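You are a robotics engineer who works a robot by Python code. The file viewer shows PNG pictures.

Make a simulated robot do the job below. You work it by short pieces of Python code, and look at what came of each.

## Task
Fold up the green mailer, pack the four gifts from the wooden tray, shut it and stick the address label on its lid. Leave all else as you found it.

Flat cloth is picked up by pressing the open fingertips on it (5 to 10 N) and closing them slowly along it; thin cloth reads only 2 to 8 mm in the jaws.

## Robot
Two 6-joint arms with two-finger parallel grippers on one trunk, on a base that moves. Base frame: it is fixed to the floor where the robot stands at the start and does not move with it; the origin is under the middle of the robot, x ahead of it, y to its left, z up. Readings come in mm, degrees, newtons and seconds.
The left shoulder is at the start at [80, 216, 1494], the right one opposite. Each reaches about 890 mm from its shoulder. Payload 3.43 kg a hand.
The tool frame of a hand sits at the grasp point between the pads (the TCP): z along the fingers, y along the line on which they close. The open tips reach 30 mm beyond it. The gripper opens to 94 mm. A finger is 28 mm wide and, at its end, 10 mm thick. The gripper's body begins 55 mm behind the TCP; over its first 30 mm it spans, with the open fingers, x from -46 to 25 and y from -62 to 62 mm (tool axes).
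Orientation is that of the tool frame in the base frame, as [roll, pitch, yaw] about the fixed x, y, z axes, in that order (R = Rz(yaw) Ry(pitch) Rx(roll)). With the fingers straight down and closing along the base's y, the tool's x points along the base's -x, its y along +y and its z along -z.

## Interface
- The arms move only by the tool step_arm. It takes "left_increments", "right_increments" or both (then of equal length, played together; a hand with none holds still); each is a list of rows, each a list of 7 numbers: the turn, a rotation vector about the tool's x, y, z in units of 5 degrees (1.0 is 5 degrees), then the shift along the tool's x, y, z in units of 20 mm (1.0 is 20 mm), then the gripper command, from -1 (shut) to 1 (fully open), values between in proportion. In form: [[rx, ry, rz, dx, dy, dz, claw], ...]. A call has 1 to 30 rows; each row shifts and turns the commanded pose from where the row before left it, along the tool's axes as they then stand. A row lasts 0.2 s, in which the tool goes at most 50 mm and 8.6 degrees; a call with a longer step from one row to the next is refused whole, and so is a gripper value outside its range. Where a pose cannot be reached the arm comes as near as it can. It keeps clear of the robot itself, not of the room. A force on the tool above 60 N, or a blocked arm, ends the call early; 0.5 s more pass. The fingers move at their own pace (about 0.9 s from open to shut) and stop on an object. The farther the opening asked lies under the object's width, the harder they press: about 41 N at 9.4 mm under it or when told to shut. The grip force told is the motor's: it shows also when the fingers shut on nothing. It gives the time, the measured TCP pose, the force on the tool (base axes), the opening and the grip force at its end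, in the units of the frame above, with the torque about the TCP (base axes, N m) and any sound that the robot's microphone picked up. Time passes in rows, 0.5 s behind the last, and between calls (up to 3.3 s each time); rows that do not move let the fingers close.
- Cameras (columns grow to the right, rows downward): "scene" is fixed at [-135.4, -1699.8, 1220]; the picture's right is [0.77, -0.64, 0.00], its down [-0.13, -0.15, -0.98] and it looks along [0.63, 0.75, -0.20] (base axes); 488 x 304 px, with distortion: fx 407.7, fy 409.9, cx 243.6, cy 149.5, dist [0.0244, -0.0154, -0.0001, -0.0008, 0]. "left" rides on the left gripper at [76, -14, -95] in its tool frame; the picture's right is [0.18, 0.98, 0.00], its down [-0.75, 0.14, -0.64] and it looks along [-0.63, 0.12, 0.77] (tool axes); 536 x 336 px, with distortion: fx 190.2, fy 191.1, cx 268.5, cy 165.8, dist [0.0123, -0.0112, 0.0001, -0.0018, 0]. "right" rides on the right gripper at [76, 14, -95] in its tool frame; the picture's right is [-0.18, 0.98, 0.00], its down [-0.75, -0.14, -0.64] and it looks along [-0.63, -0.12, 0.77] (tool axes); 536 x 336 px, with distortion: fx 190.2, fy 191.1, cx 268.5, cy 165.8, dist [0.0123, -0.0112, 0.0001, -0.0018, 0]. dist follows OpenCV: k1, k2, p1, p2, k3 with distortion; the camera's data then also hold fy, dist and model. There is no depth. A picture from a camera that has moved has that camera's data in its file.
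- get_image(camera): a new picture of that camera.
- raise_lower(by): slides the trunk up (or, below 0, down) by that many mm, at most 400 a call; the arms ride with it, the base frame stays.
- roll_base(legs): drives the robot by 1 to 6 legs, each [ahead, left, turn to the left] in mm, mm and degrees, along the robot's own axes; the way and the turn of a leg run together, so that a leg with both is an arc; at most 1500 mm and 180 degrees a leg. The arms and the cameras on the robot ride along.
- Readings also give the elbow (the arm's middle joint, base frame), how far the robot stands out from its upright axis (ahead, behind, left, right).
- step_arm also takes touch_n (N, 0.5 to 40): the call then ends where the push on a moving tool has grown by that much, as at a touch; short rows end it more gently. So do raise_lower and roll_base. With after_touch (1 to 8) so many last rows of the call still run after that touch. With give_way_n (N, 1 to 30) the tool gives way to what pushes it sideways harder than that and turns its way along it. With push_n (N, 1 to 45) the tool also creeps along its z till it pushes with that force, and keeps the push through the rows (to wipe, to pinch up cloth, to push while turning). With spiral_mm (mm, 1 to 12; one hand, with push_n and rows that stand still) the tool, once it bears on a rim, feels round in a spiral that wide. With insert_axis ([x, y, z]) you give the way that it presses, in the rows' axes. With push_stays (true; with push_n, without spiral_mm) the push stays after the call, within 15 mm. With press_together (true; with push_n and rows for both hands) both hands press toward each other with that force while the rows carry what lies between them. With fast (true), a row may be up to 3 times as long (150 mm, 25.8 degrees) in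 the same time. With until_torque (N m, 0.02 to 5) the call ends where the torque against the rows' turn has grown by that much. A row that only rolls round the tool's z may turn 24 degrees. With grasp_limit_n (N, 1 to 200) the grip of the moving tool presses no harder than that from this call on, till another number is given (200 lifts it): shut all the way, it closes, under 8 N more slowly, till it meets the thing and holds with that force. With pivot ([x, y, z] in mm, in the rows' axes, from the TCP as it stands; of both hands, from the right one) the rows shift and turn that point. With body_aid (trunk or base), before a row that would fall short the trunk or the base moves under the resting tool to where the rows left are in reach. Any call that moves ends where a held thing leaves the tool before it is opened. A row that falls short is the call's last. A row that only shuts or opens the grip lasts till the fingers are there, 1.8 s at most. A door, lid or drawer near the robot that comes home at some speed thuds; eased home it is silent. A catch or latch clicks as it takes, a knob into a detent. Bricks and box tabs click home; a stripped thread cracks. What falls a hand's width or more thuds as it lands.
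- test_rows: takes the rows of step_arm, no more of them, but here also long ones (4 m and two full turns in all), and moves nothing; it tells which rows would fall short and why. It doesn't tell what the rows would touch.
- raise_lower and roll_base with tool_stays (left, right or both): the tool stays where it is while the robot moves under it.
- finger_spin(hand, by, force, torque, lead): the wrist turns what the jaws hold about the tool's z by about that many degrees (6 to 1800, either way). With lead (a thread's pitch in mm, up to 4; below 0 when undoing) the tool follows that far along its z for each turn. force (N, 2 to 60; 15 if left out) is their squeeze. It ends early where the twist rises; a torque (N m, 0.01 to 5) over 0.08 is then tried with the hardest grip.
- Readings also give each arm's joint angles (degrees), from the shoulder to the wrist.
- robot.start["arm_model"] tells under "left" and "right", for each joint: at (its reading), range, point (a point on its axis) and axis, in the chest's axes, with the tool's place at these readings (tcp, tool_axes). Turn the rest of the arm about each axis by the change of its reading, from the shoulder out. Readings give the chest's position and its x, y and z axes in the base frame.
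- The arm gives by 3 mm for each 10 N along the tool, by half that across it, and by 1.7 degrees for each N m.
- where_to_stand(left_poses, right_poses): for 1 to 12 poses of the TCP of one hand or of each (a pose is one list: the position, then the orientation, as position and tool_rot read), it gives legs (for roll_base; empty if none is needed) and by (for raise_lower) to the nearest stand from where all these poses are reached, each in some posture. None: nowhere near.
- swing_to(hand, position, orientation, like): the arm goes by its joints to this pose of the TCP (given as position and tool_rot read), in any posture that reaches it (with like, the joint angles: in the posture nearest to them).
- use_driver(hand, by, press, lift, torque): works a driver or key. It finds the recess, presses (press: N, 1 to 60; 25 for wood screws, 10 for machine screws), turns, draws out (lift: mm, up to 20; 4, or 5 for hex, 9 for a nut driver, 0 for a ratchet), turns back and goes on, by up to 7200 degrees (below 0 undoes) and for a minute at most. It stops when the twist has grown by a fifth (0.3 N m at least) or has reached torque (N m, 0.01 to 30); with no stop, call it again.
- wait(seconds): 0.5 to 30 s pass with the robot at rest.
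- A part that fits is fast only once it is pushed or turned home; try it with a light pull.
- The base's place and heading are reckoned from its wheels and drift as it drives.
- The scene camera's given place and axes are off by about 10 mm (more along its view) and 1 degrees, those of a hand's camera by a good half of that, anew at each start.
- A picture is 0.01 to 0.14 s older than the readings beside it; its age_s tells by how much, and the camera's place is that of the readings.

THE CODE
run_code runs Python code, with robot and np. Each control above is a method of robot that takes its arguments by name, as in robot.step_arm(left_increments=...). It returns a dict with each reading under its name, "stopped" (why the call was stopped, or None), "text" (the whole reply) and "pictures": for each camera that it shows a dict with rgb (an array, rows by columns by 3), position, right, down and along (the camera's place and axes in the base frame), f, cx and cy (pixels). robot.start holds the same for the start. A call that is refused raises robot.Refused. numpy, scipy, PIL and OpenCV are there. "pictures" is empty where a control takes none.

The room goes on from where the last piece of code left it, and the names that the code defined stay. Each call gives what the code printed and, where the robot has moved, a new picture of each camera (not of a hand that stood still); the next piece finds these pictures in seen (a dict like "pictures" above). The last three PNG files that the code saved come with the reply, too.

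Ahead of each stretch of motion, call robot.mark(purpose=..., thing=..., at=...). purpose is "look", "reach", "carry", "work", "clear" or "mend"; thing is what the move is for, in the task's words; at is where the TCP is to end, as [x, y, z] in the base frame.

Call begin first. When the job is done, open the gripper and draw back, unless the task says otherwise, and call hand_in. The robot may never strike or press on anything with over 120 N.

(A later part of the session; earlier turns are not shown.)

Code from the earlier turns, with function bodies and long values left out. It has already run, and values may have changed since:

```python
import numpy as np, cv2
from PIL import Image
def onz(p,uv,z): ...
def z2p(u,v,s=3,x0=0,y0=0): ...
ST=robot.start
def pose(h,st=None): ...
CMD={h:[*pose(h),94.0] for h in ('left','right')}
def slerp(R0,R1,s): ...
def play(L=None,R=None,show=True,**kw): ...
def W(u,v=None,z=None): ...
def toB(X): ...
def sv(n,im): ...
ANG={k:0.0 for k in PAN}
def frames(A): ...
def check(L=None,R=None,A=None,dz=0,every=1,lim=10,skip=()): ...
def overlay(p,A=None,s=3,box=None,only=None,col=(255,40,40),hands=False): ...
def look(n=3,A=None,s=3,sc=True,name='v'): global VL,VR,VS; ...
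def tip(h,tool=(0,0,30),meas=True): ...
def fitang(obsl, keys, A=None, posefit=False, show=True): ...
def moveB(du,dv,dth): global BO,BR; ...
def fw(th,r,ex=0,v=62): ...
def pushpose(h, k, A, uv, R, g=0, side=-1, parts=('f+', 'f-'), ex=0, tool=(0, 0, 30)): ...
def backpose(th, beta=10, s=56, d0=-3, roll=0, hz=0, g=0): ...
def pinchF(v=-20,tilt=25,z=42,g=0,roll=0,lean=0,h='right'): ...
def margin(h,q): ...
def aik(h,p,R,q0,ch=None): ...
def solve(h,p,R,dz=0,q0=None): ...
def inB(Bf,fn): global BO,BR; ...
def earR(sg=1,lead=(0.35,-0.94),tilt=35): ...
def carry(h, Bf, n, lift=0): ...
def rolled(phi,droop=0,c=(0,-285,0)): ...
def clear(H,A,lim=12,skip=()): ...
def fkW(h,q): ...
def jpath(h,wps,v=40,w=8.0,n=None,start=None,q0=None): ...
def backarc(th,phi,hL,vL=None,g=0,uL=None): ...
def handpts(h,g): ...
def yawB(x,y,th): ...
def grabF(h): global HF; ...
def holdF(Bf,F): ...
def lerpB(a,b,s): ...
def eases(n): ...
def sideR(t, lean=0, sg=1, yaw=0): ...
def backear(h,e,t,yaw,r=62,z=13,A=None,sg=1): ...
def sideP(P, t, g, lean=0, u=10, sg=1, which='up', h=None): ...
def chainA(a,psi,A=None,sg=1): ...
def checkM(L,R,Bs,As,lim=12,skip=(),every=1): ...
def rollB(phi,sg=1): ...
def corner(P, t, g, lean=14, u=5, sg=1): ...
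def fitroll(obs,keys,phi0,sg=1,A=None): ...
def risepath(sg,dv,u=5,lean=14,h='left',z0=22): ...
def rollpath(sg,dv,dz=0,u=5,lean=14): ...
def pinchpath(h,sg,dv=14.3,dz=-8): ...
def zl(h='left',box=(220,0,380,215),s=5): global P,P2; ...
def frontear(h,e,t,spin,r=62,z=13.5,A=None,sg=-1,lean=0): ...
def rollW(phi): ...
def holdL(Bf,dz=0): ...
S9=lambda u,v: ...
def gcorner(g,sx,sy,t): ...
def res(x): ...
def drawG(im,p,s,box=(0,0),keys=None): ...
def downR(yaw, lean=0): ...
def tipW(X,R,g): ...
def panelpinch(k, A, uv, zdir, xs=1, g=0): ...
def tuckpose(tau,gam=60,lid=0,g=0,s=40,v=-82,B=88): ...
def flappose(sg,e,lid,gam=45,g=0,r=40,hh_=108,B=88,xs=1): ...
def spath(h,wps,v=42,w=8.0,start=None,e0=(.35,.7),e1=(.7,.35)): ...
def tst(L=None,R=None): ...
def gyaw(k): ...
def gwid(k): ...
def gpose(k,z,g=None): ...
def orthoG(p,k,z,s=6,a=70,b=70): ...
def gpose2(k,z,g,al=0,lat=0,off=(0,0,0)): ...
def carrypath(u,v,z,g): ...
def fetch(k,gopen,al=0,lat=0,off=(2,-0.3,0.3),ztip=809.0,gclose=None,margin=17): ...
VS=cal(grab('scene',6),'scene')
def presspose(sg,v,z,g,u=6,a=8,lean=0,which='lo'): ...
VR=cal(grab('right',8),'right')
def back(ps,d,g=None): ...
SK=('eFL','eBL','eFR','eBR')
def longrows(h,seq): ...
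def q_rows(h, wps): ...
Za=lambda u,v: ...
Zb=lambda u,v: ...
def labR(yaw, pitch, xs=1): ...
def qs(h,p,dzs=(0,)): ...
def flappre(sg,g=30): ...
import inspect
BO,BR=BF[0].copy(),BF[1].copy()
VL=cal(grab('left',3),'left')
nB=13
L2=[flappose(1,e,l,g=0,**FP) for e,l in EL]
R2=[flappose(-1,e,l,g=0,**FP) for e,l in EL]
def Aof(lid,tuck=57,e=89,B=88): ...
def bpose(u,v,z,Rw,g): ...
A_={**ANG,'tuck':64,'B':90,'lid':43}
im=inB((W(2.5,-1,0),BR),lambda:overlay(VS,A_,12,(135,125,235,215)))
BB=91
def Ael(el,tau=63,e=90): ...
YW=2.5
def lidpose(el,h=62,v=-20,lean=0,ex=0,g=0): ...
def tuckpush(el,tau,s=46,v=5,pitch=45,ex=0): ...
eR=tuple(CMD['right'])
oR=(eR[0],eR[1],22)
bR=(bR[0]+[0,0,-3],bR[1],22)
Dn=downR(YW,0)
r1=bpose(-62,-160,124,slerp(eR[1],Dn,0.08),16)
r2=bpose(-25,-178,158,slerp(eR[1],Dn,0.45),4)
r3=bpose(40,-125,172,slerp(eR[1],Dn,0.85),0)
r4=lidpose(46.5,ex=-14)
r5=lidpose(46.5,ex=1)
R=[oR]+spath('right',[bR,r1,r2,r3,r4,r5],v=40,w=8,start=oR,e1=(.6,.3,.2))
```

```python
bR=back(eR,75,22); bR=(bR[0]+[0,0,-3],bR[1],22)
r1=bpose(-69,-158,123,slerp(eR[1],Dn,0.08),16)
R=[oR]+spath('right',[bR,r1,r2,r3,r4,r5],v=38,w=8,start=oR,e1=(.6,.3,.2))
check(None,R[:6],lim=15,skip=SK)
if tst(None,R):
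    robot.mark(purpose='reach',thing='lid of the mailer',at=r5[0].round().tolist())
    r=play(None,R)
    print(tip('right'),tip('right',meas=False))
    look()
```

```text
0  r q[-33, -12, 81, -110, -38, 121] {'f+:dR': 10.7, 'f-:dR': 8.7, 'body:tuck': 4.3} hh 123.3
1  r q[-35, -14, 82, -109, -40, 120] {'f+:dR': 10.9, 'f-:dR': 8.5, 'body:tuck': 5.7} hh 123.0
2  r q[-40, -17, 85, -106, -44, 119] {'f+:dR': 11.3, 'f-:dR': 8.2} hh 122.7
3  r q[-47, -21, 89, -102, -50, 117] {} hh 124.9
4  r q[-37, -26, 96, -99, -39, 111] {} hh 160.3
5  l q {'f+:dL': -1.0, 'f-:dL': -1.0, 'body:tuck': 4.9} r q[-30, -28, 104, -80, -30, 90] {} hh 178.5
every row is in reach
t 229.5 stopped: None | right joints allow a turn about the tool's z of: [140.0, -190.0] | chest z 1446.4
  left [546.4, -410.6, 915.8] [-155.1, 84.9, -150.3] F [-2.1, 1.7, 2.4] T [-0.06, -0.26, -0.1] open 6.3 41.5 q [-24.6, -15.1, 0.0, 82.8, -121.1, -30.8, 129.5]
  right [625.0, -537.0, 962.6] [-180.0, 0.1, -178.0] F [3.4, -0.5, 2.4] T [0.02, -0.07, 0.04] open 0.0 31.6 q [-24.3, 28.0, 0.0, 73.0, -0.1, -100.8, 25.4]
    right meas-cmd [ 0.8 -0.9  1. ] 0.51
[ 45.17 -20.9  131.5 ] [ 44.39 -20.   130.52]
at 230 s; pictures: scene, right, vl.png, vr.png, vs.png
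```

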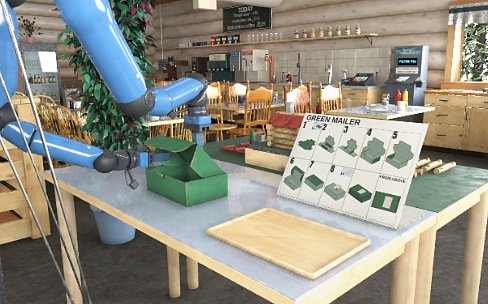

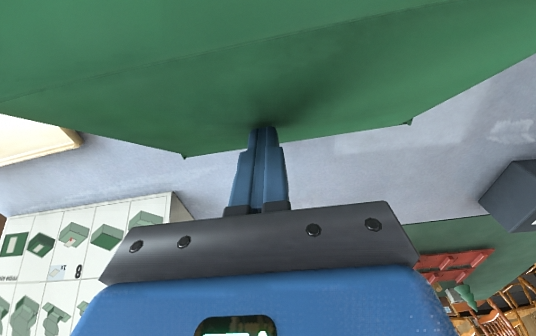

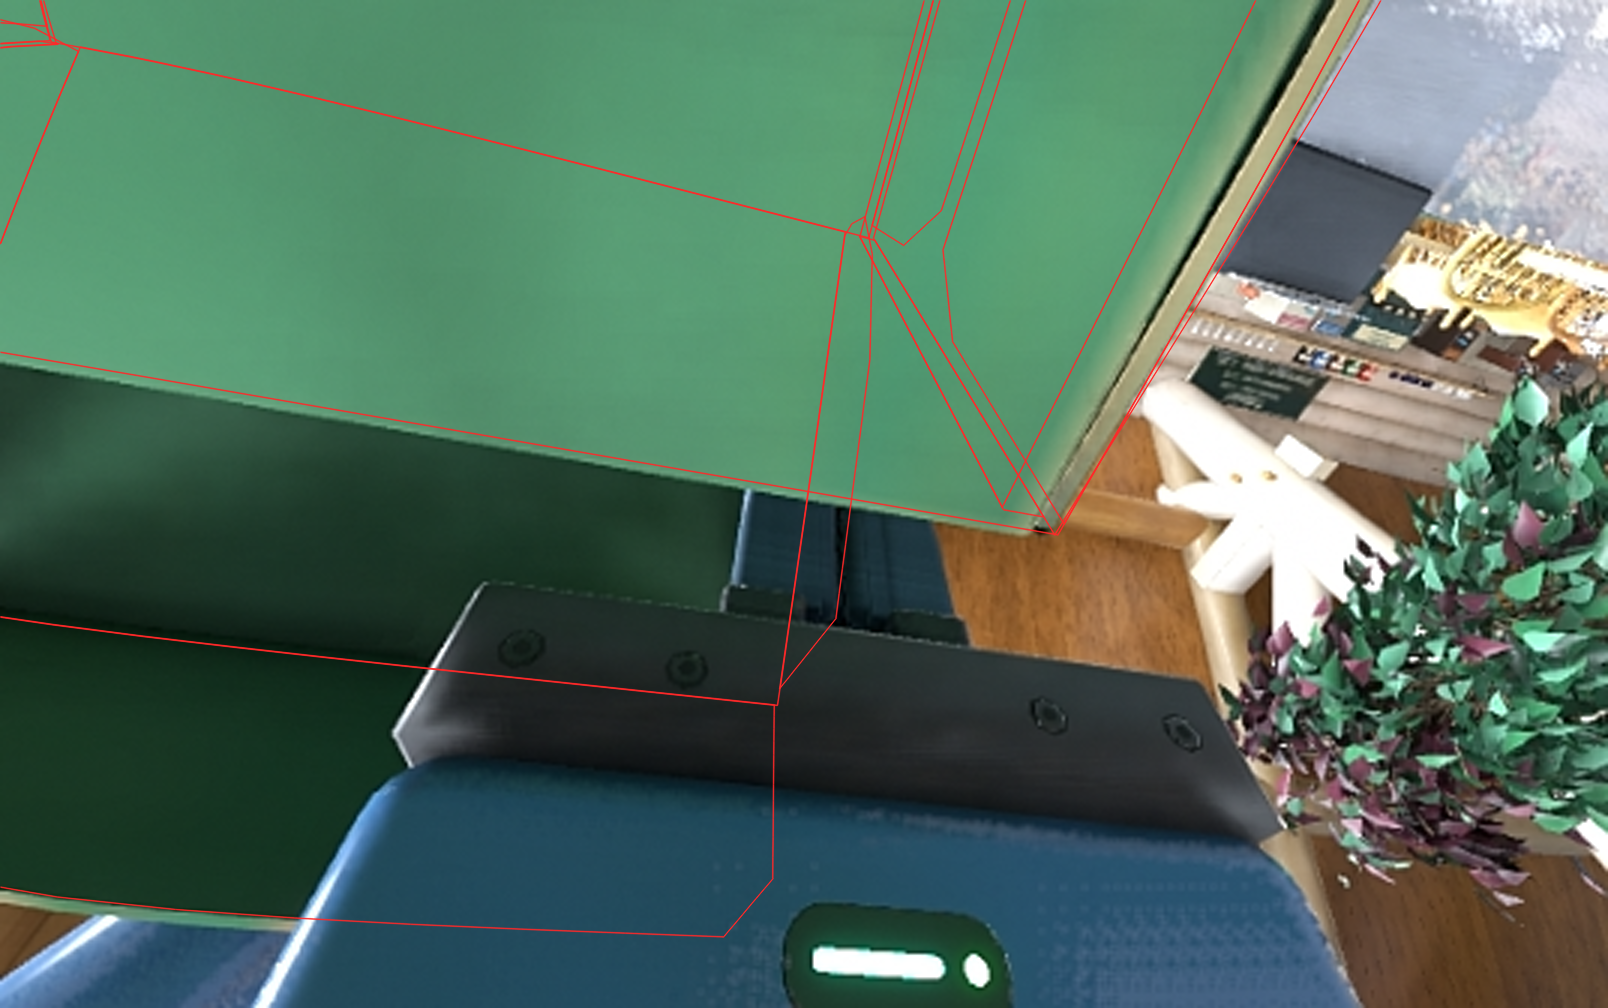

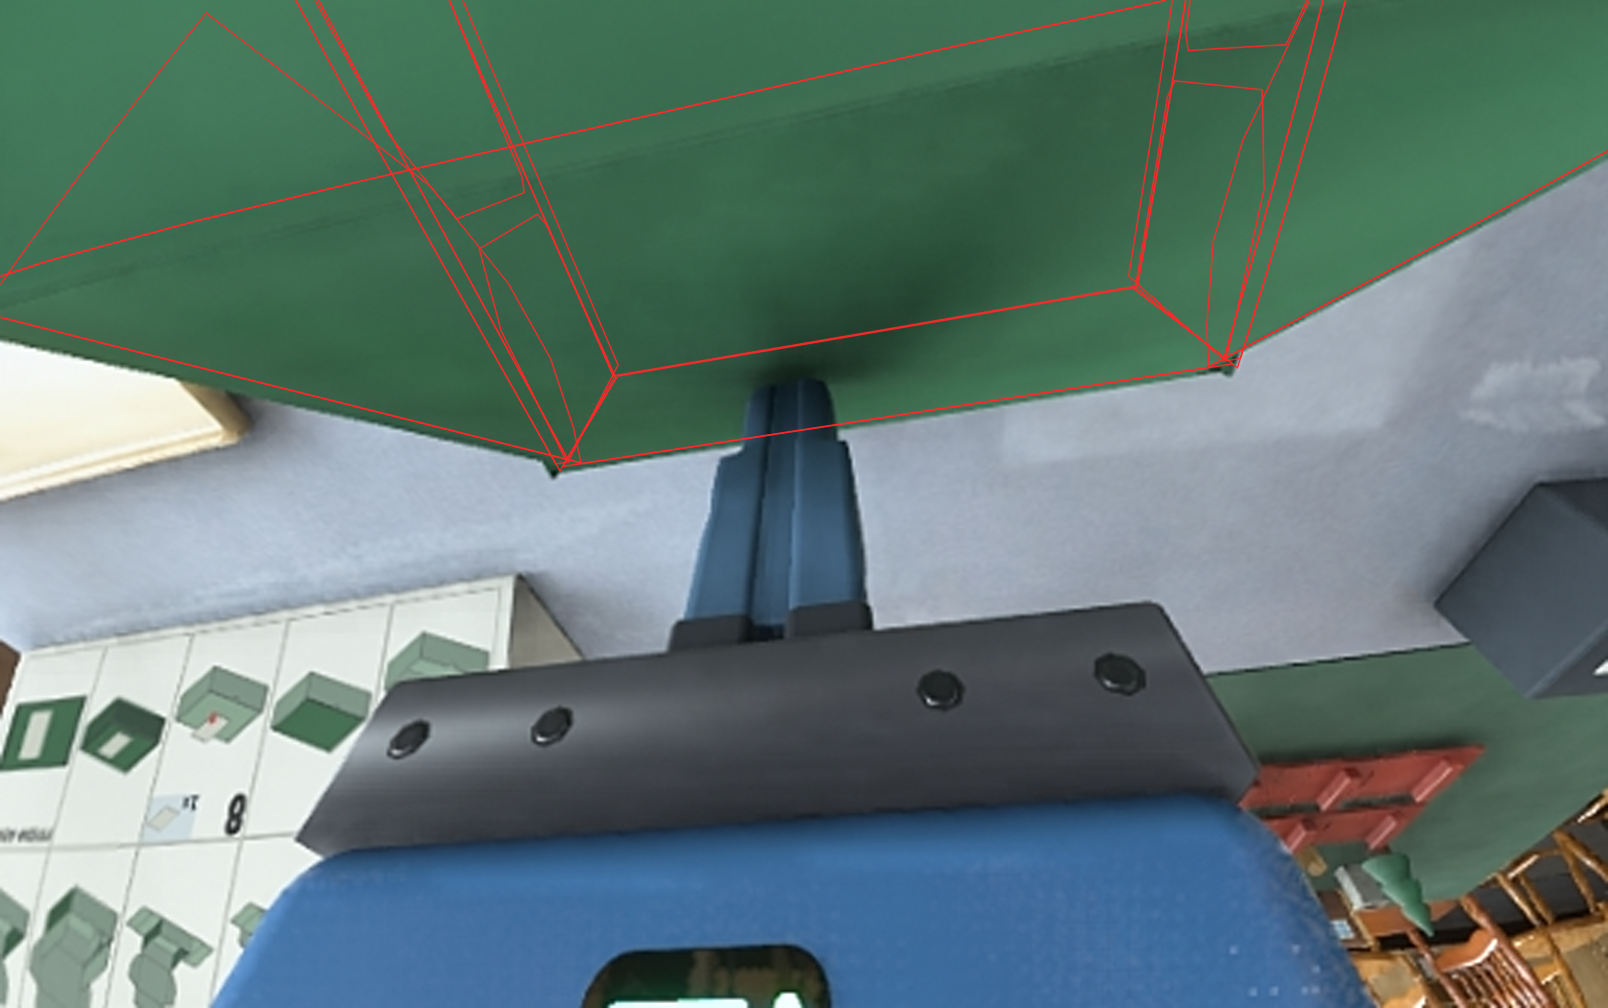

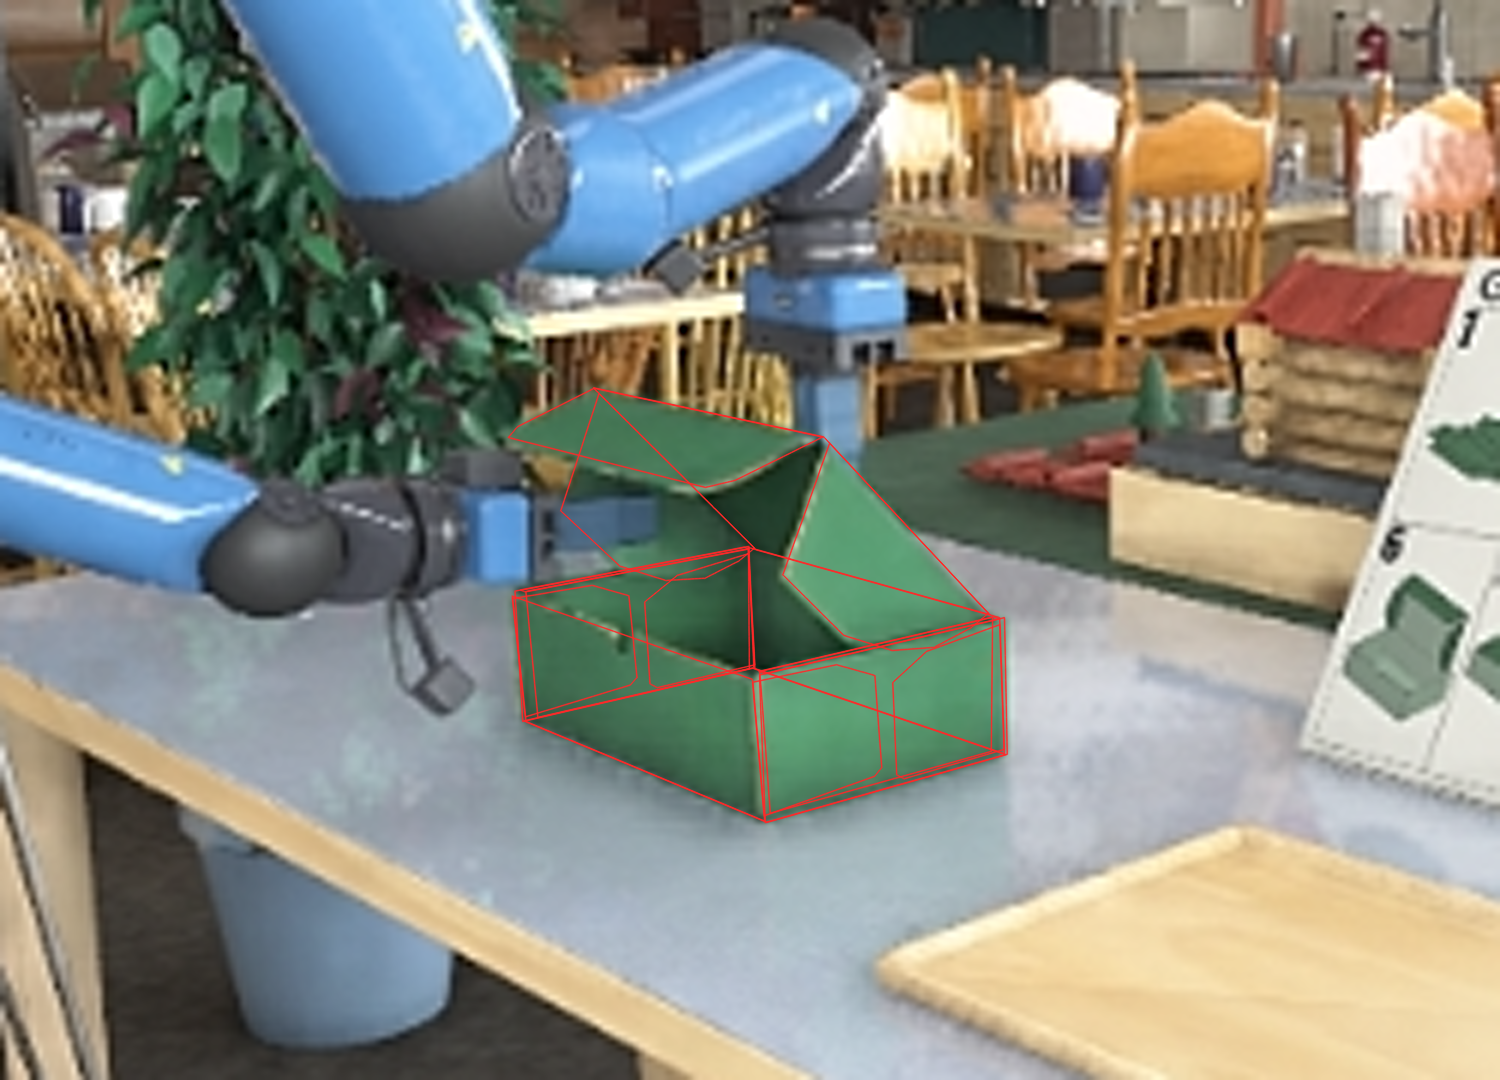

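```python
moveB(-1.0,-1.5,0)
im=Image.fromarray(np.uint8(VS['rgb'])).crop((135,125,235,215)).resize((1200,1080),Image.BICUBIC); im.save('vs.png')
eL=tuple(CMD['left']); oL=(eL[0],eL[1],22)
bL=back(eL,75,22); bL=(bL[0]+[0,0,-3],bL[1],22)
P45=downR(YW,45)
l1=bpose(-76,160,124,slerp(eL[1],P45,0.15),16)
l2=bpose(-112,150,172,slerp(eL[1],P45,0.6),4)
l3=bpose(-118,70,178,P45,0)
l4=tuckpush(32,63,ex=-12)
L=[oL]+spath('left',[bL,l1,l2,l3,l4],v=38,w=8,start=oL,e1=(.7,.35))
n=len(L); k0=5
els=np.r_[[46.5]*k0,46.5-14.5*eases(6),[32]*(n-k0-6)]
off=CMD['right'][0]-lidpose(46.5)[0]; print(off)
R=[(lidpose(e_)[0]+off*(1-(46.5-e_)/14.5)+np.array([0,0,-2.])*(46.5-e_)/14.5,Dn,0) for e_ in els]
check(L,R,[Ael(e_,63,88) for e_ in els],lim=25,skip=SK)
print(n,tst(L,R))
```

```text
[ 0.21  1.51 -0.69]
0  l q[-24, -15, 84, -120, -30, 128] {'f+:lid': 24.1, 'f+:dL': 5.4, 'f+:Lo': 19.1, 'f+:Li': 19.8, 'f-:lid': 19.4, 'f-:dL': 10.0, 'body:F': 17.7, 'body:dL': 24.9, 'body:tuck': 4.5, 'body:Lo': 15.8, 'body:Li': 17.2, 'cam:table': 23.1} r q[-24, 28, 72, 0, -101, 25] {'f+:lid': -0.3, 'f-:lid': -0.3} hh 104.6
1  l q[-26, -17, 85, -118, -32, 127] {'f+:dL': 4.5, 'f+:Lo': 19.1, 'f+:Li': 19.6, 'f-:dL': 11.7, 'body:F': 21.9, 'body:tuck': 5.9, 'body:Lo': 22.3, 'cam:table': 23.2} r q[-24, 28, 72, 0, -101, 25] {'f+:lid': -0.3, 'f-:lid': -0.3} hh 107.3
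2  l q[-30, -20, 87, -115, -36, 125] {'f+:dL': 3.9, 'f+:Lo': 19.6, 'f+:Li': 19.8, 'f-:dL': 14.1, 'body:tuck': 22.9, 'cam:table': 23.7} r q[-24, 28, 72, 0, -101, 25] {'f+:lid': -0.3, 'f-:lid': -0.3} hh 117.8
3  l q[-36, -25, 91, -111, -41, 123] {'f+:dL': 16.3, 'f+:Lo': 22.6, 'f+:Li': 22.9, 'f-:dL': 21.0} r q[-24, 28, 72, 0, -101, 25] {'f+:lid': -0.3, 'f-:lid': -0.3} hh 139.4
4  l q[-24, -29, 97, -114, -28, 123] {'f-:dL': 19.6} r q[-24, 28, 72, 0, -101, 25] {'f+:lid': -0.3, 'f-:lid': -0.3} hh 159.3
5  l q[-19, -33, 107, -89, -19, 95] {} r q[-24, 28, 73, 0, -101, 25] {'f+:lid': -0.4, 'f-:lid': -0.4} hh 164.3
6  l q[-21, -37, 119, -51, -26, 57] {} r q[-24, 27, 73, 0, -100, 25] {'f+:lid': -0.7, 'f-:lid': -0.7} hh 156.3
7  l q[-23, -37, 127, -33, -38, 41] {} r q[-25, 27, 73, 0, -100, 25] {'f+:lid': -1.0, 'f-:lid': -1.0} hh 144.6
8  l q[-33, -32, 130, -31, -55, 41] {} r q[-25, 26, 74, 0, -100, 25] {'f+:lid': -1.0, 'f-:lid': -1.0} hh 115.7
9  l q[-40, -26, 130, -29, -68, 41] {} r q[-25, 26, 74, 0, -100, 25] {'f+:lid': -0.7, 'f-:lid': -0.7} hh 88.1
10  l q[-46, -22, 126, -32, -72, 46] {} r q[-25, 26, 74, 0, -100, 25] {'f+:lid': -0.5, 'f-:lid': -0.5} hh 57.7
11  l q[-48, -18, 121, -33, -72, 49] {'f+:tuck': 19.9, 'f-:tuck': 19.9} r q[-25, 26, 74, 0, -100, 25] {'f+:lid': -0.5, 'f-:lid': -0.5} hh 41.0
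12  l q[-49, -17, 119, -34, -72, 50] {'f+:tuck': 12.0, 'f-:tuck': 12.0} r q[-25, 26, 74, 0, -100, 25] {'f+:lid': -0.5, 'f-:lid': -0.5} hh 34.2
every row is in reach
13 True
at 230 s; pictures: scene, vs.png
```

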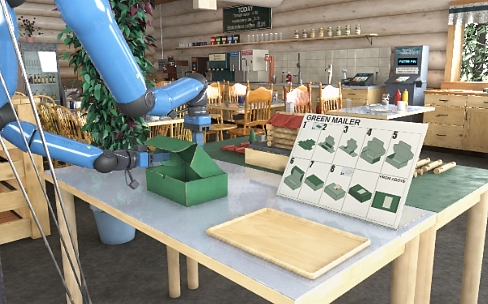

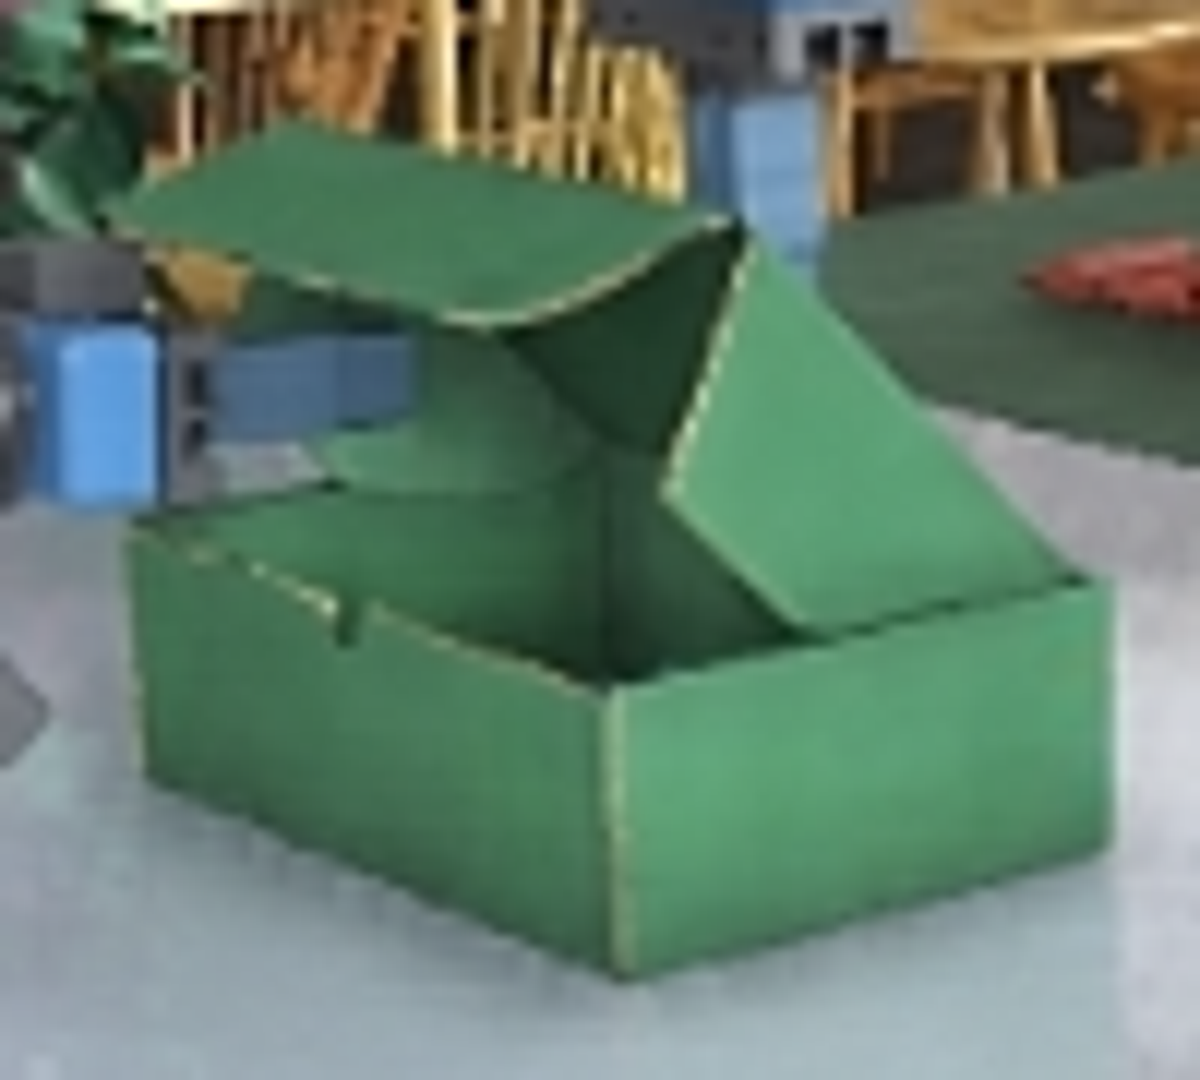

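```python
robot.mark(purpose='reach',thing='tuck flap of the lid',at=l4[0].round().tolist())
r=play(L,R)
ANG.update(Ael(32,63,87))
print(tip('right'),tip('right',meas=False),tip('left'),tip('left',meas=False))
look()
```

```text
t 233.2 stopped: None | left joints allow a turn about the tool's z of: [220.0, -90.0] / right joints allow a turn about the tool's z of: [140.0, -190.0] | chest z 1446.4
  left [455.8, -520.5, 974.7] [179.8, 44.8, -177.4] F [-1.6, 1.1, 2.0] T [0.08, -0.01, 0.1] open 0.0 32.1 q [-49.6, -16.4, 0.0, 118.8, -34.1, -72.9, 50.6]
  right [611.3, -537.5, 947.2] [-179.9, 0.1, -177.9] F [2.6, 0.2, 0.8] T [-0.03, -0.09, 0.01] open 0.0 31.9 q [-24.8, 25.6, 0.0, 74.0, -0.1, -99.6, 25.8]
    left meas-cmd [ 0.9 -0.5 -0. ] 0.34
    right meas-cmd [ 0.8  0.7 -0.5] 0.42
[ 32.46 -19.35 116.1 ] [ 31.57 -20.   116.57] [-101.06    4.61  152.31] [-101.86    5.    152.39]
at 233 s; pictures: scene, right, left, vl.png, vr.png, vs.png
```

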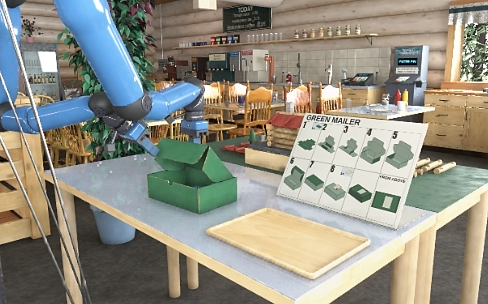

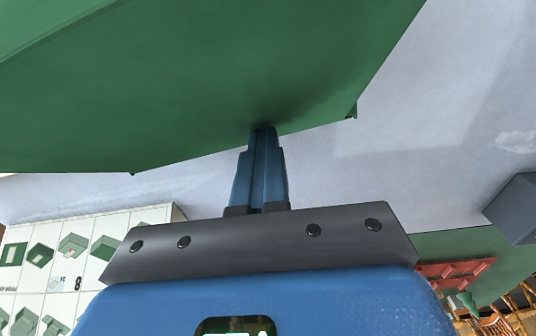

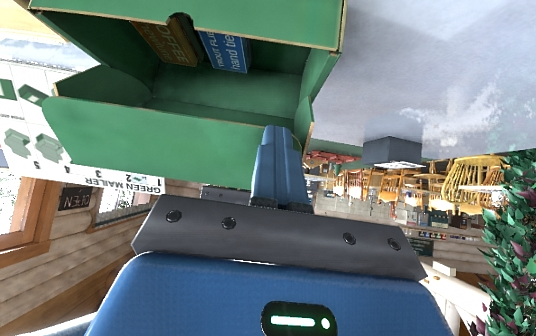

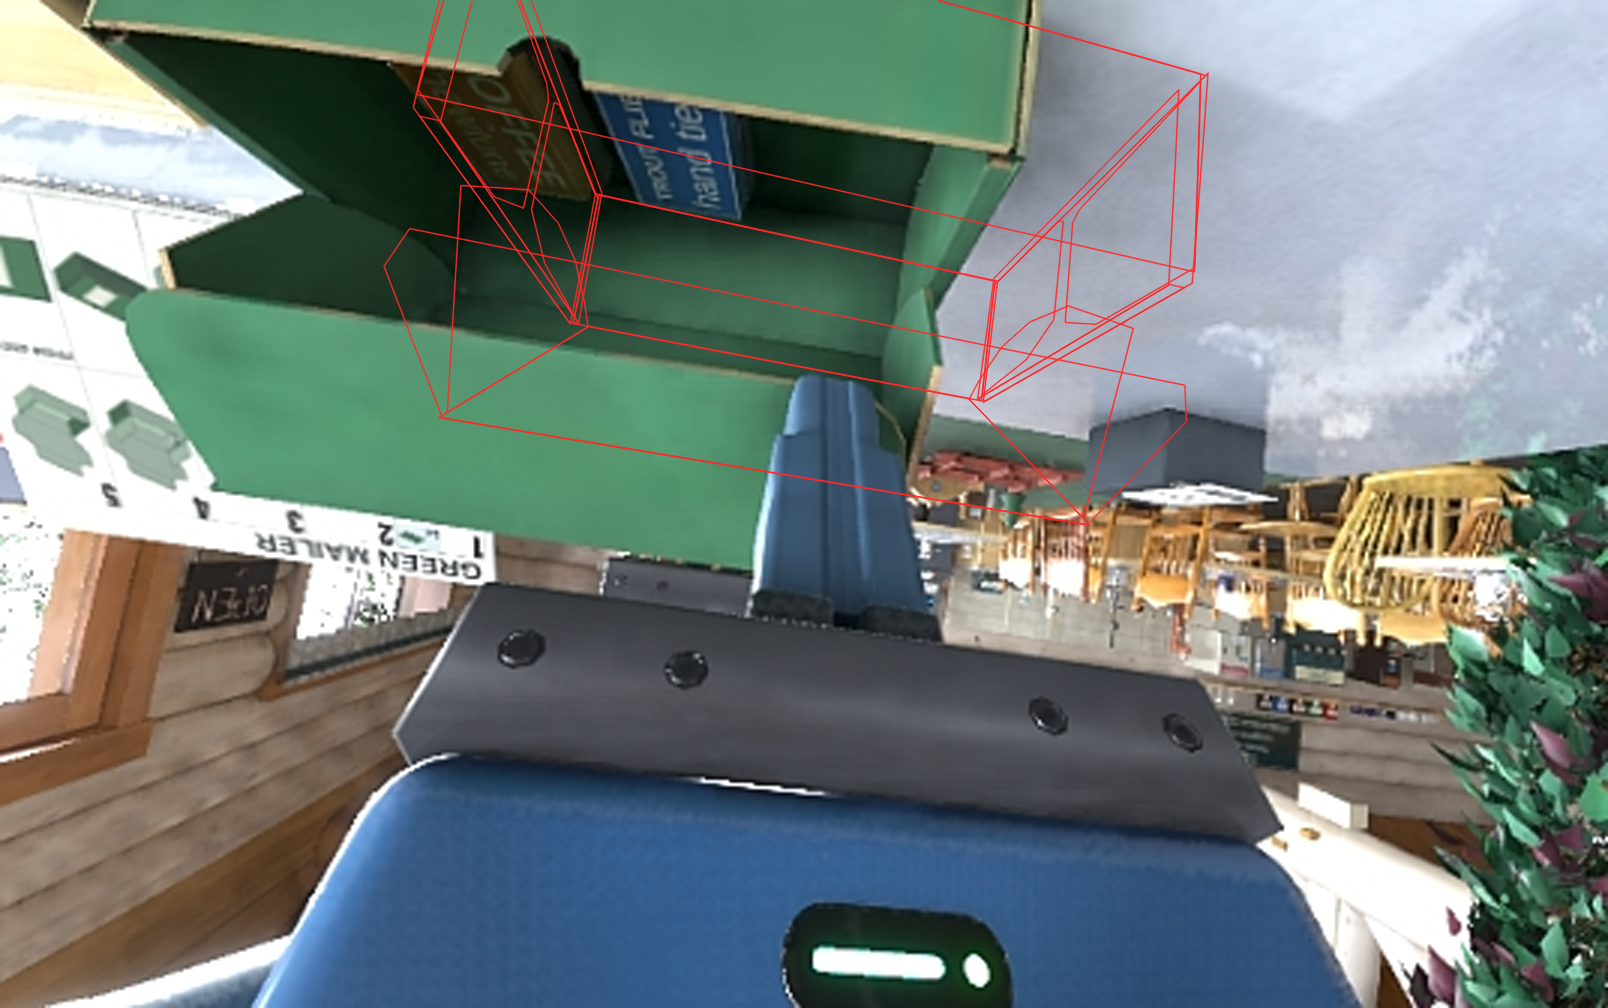

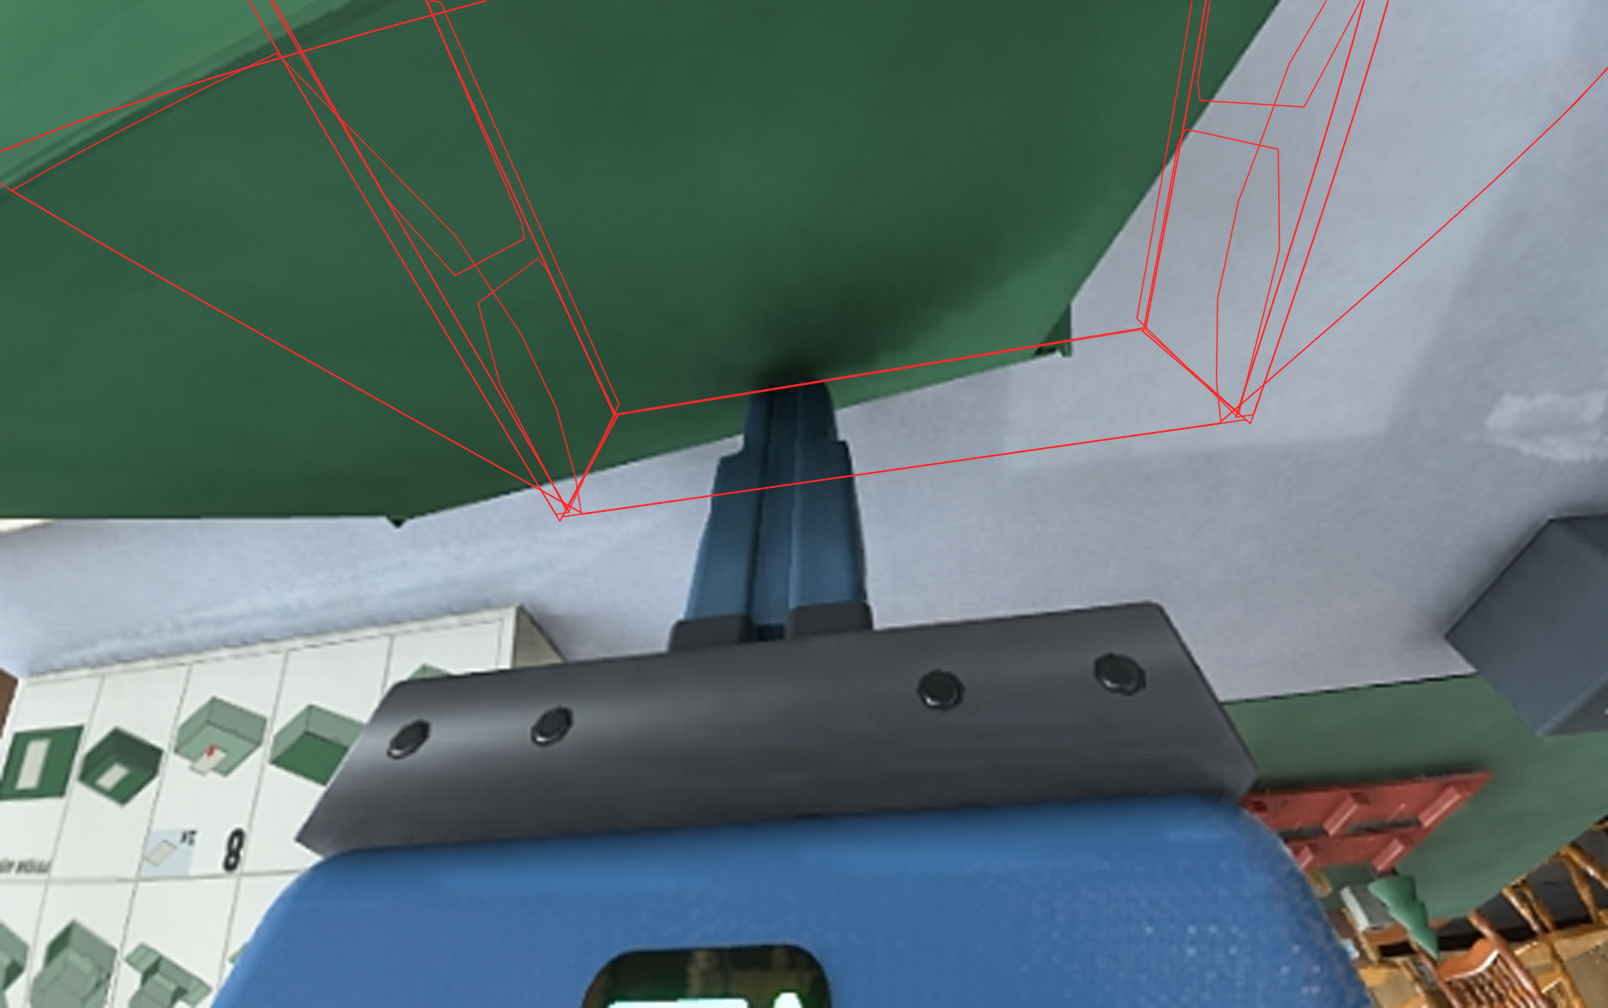

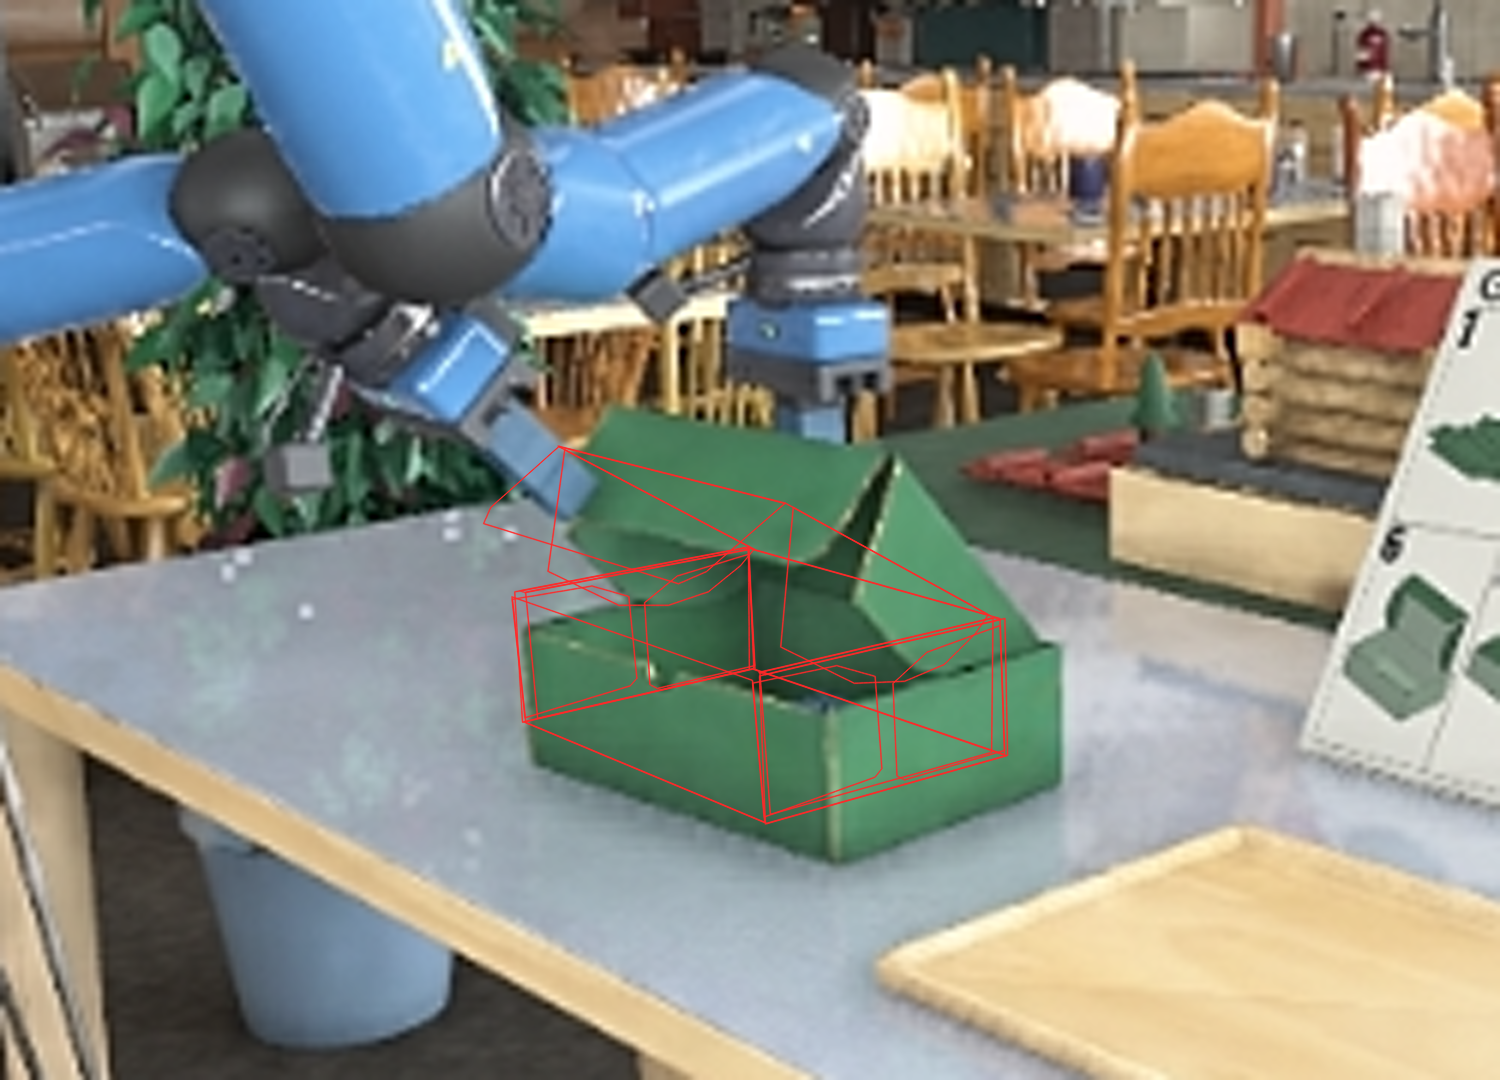

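```python
def P3_(x,y): return np.array(z2p(x,y,3)).ravel()
def PS_(x,y): return np.array(z2p(x,y,6,60,70)).ravel()
obs=[(VL,'F',(-157,122.5),P3_(1012,153)),(VL,'F',(-157,-122.5),P3_(88,27)),(VL,'dR',(286,-181),P3_(165,250)),(VL,'tuck',(317,-113),P3_(218,490)),(VL,'dL',(286,181),P3_(940,368)),
(VR,'Ro',(81.5,-203),P3_(398,527)),(VR,'Lo',(81.5,203),P3_(1068,356)),
(VS,'floor',(-81.5,-125.5),PS_(840,865)),(VS,'floor',(81.5,-125.5),PS_(1062,787)),(VS,'floor',(-81.5,125.5),PS_(535,765)),(VS,'lid',(317,114),PS_(612,405)),(VS,'lid',(317,-114),PS_(893,452)),(VL,'tuck',(384,-100),P3_(160,291))]
x=fitang(obs,['lid','tuck','dL','dR','B'],{**ANG,'lid':42,'tuck':95},posefit=True)
```

```text
{'lid': 41.1, 'tuck': 98.7, 'dL': 87.9, 'dR': 86.9, 'B': 91.0} pose [-21.17 -71.6    6.27] rms 1.29 [ 1.4 -2.9  1.1 -4.5 -0.   0.5 -0.3 -0.4 -0.   0.2  1.3 -0.3 -1.2  0.6  1.3  0.2  1.5 -0.5  0.7 -0.   0.5  0.   1.5  0.1 -0.1 -0.3]
at 233 s; pictures: none, as the robot has not moved
```

```python
moveB(x[-3],x[-2],x[-1]); ANG.update(lid=41.1,tuck=98.7,dL=87.5,dR=87,B=91)
print(BO,np.degrees(np.arctan2(BR[1,0],BR[0,0])))
for h,k in (('left','tuck'),('right','lid')):
    Rk,tk=frames(ANG)[k]; p,Q=pose(h)
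    for t in [(14,10,30),(14,-10,30),(-14,10,30),(-14,-10,30)]:
        X=toB(p+Q@np.array(t,float)); print(h,t,X.round(1),((X-tk)@Rk).round(1))
r=robot.get_image(camera='scene'); print(ST['left_force'],ST['right_force'])
look()
```

```text
[ 560.05 -592.09  801.1 ] 8.769893044710129
left (14, 10, 30) [-79.9  95.5 142.5] [392.1  95.5  -8.4]
left (14, -10, 30) [-82.   75.6 142.4] [393.4  75.6 -10. ]
left (-14, 10, 30) [-60.2  93.4 162.2] [364.3  93.4  -5.6]
left (-14, -10, 30) [-62.3  73.5 162.2] [365.7  73.5  -7.2]
right (14, 10, 30) [ 46.3  57.6 116.1] [209.7  57.6  -0.4]
right (14, -10, 30) [ 43.9  37.8 116.1] [211.3  37.8   1.3]
right (-14, 10, 30) [ 74.1  54.4 116.1] [191.1  54.4 -21.1]
right (-14, -10, 30) [ 71.8  34.5 116.1] [192.7  34.5 -19.4]
[-1.6, 1.1, 2.0] [2.6, 0.2, 0.8]
at 233 s; pictures: vl.png, vr.png, vs.png
```

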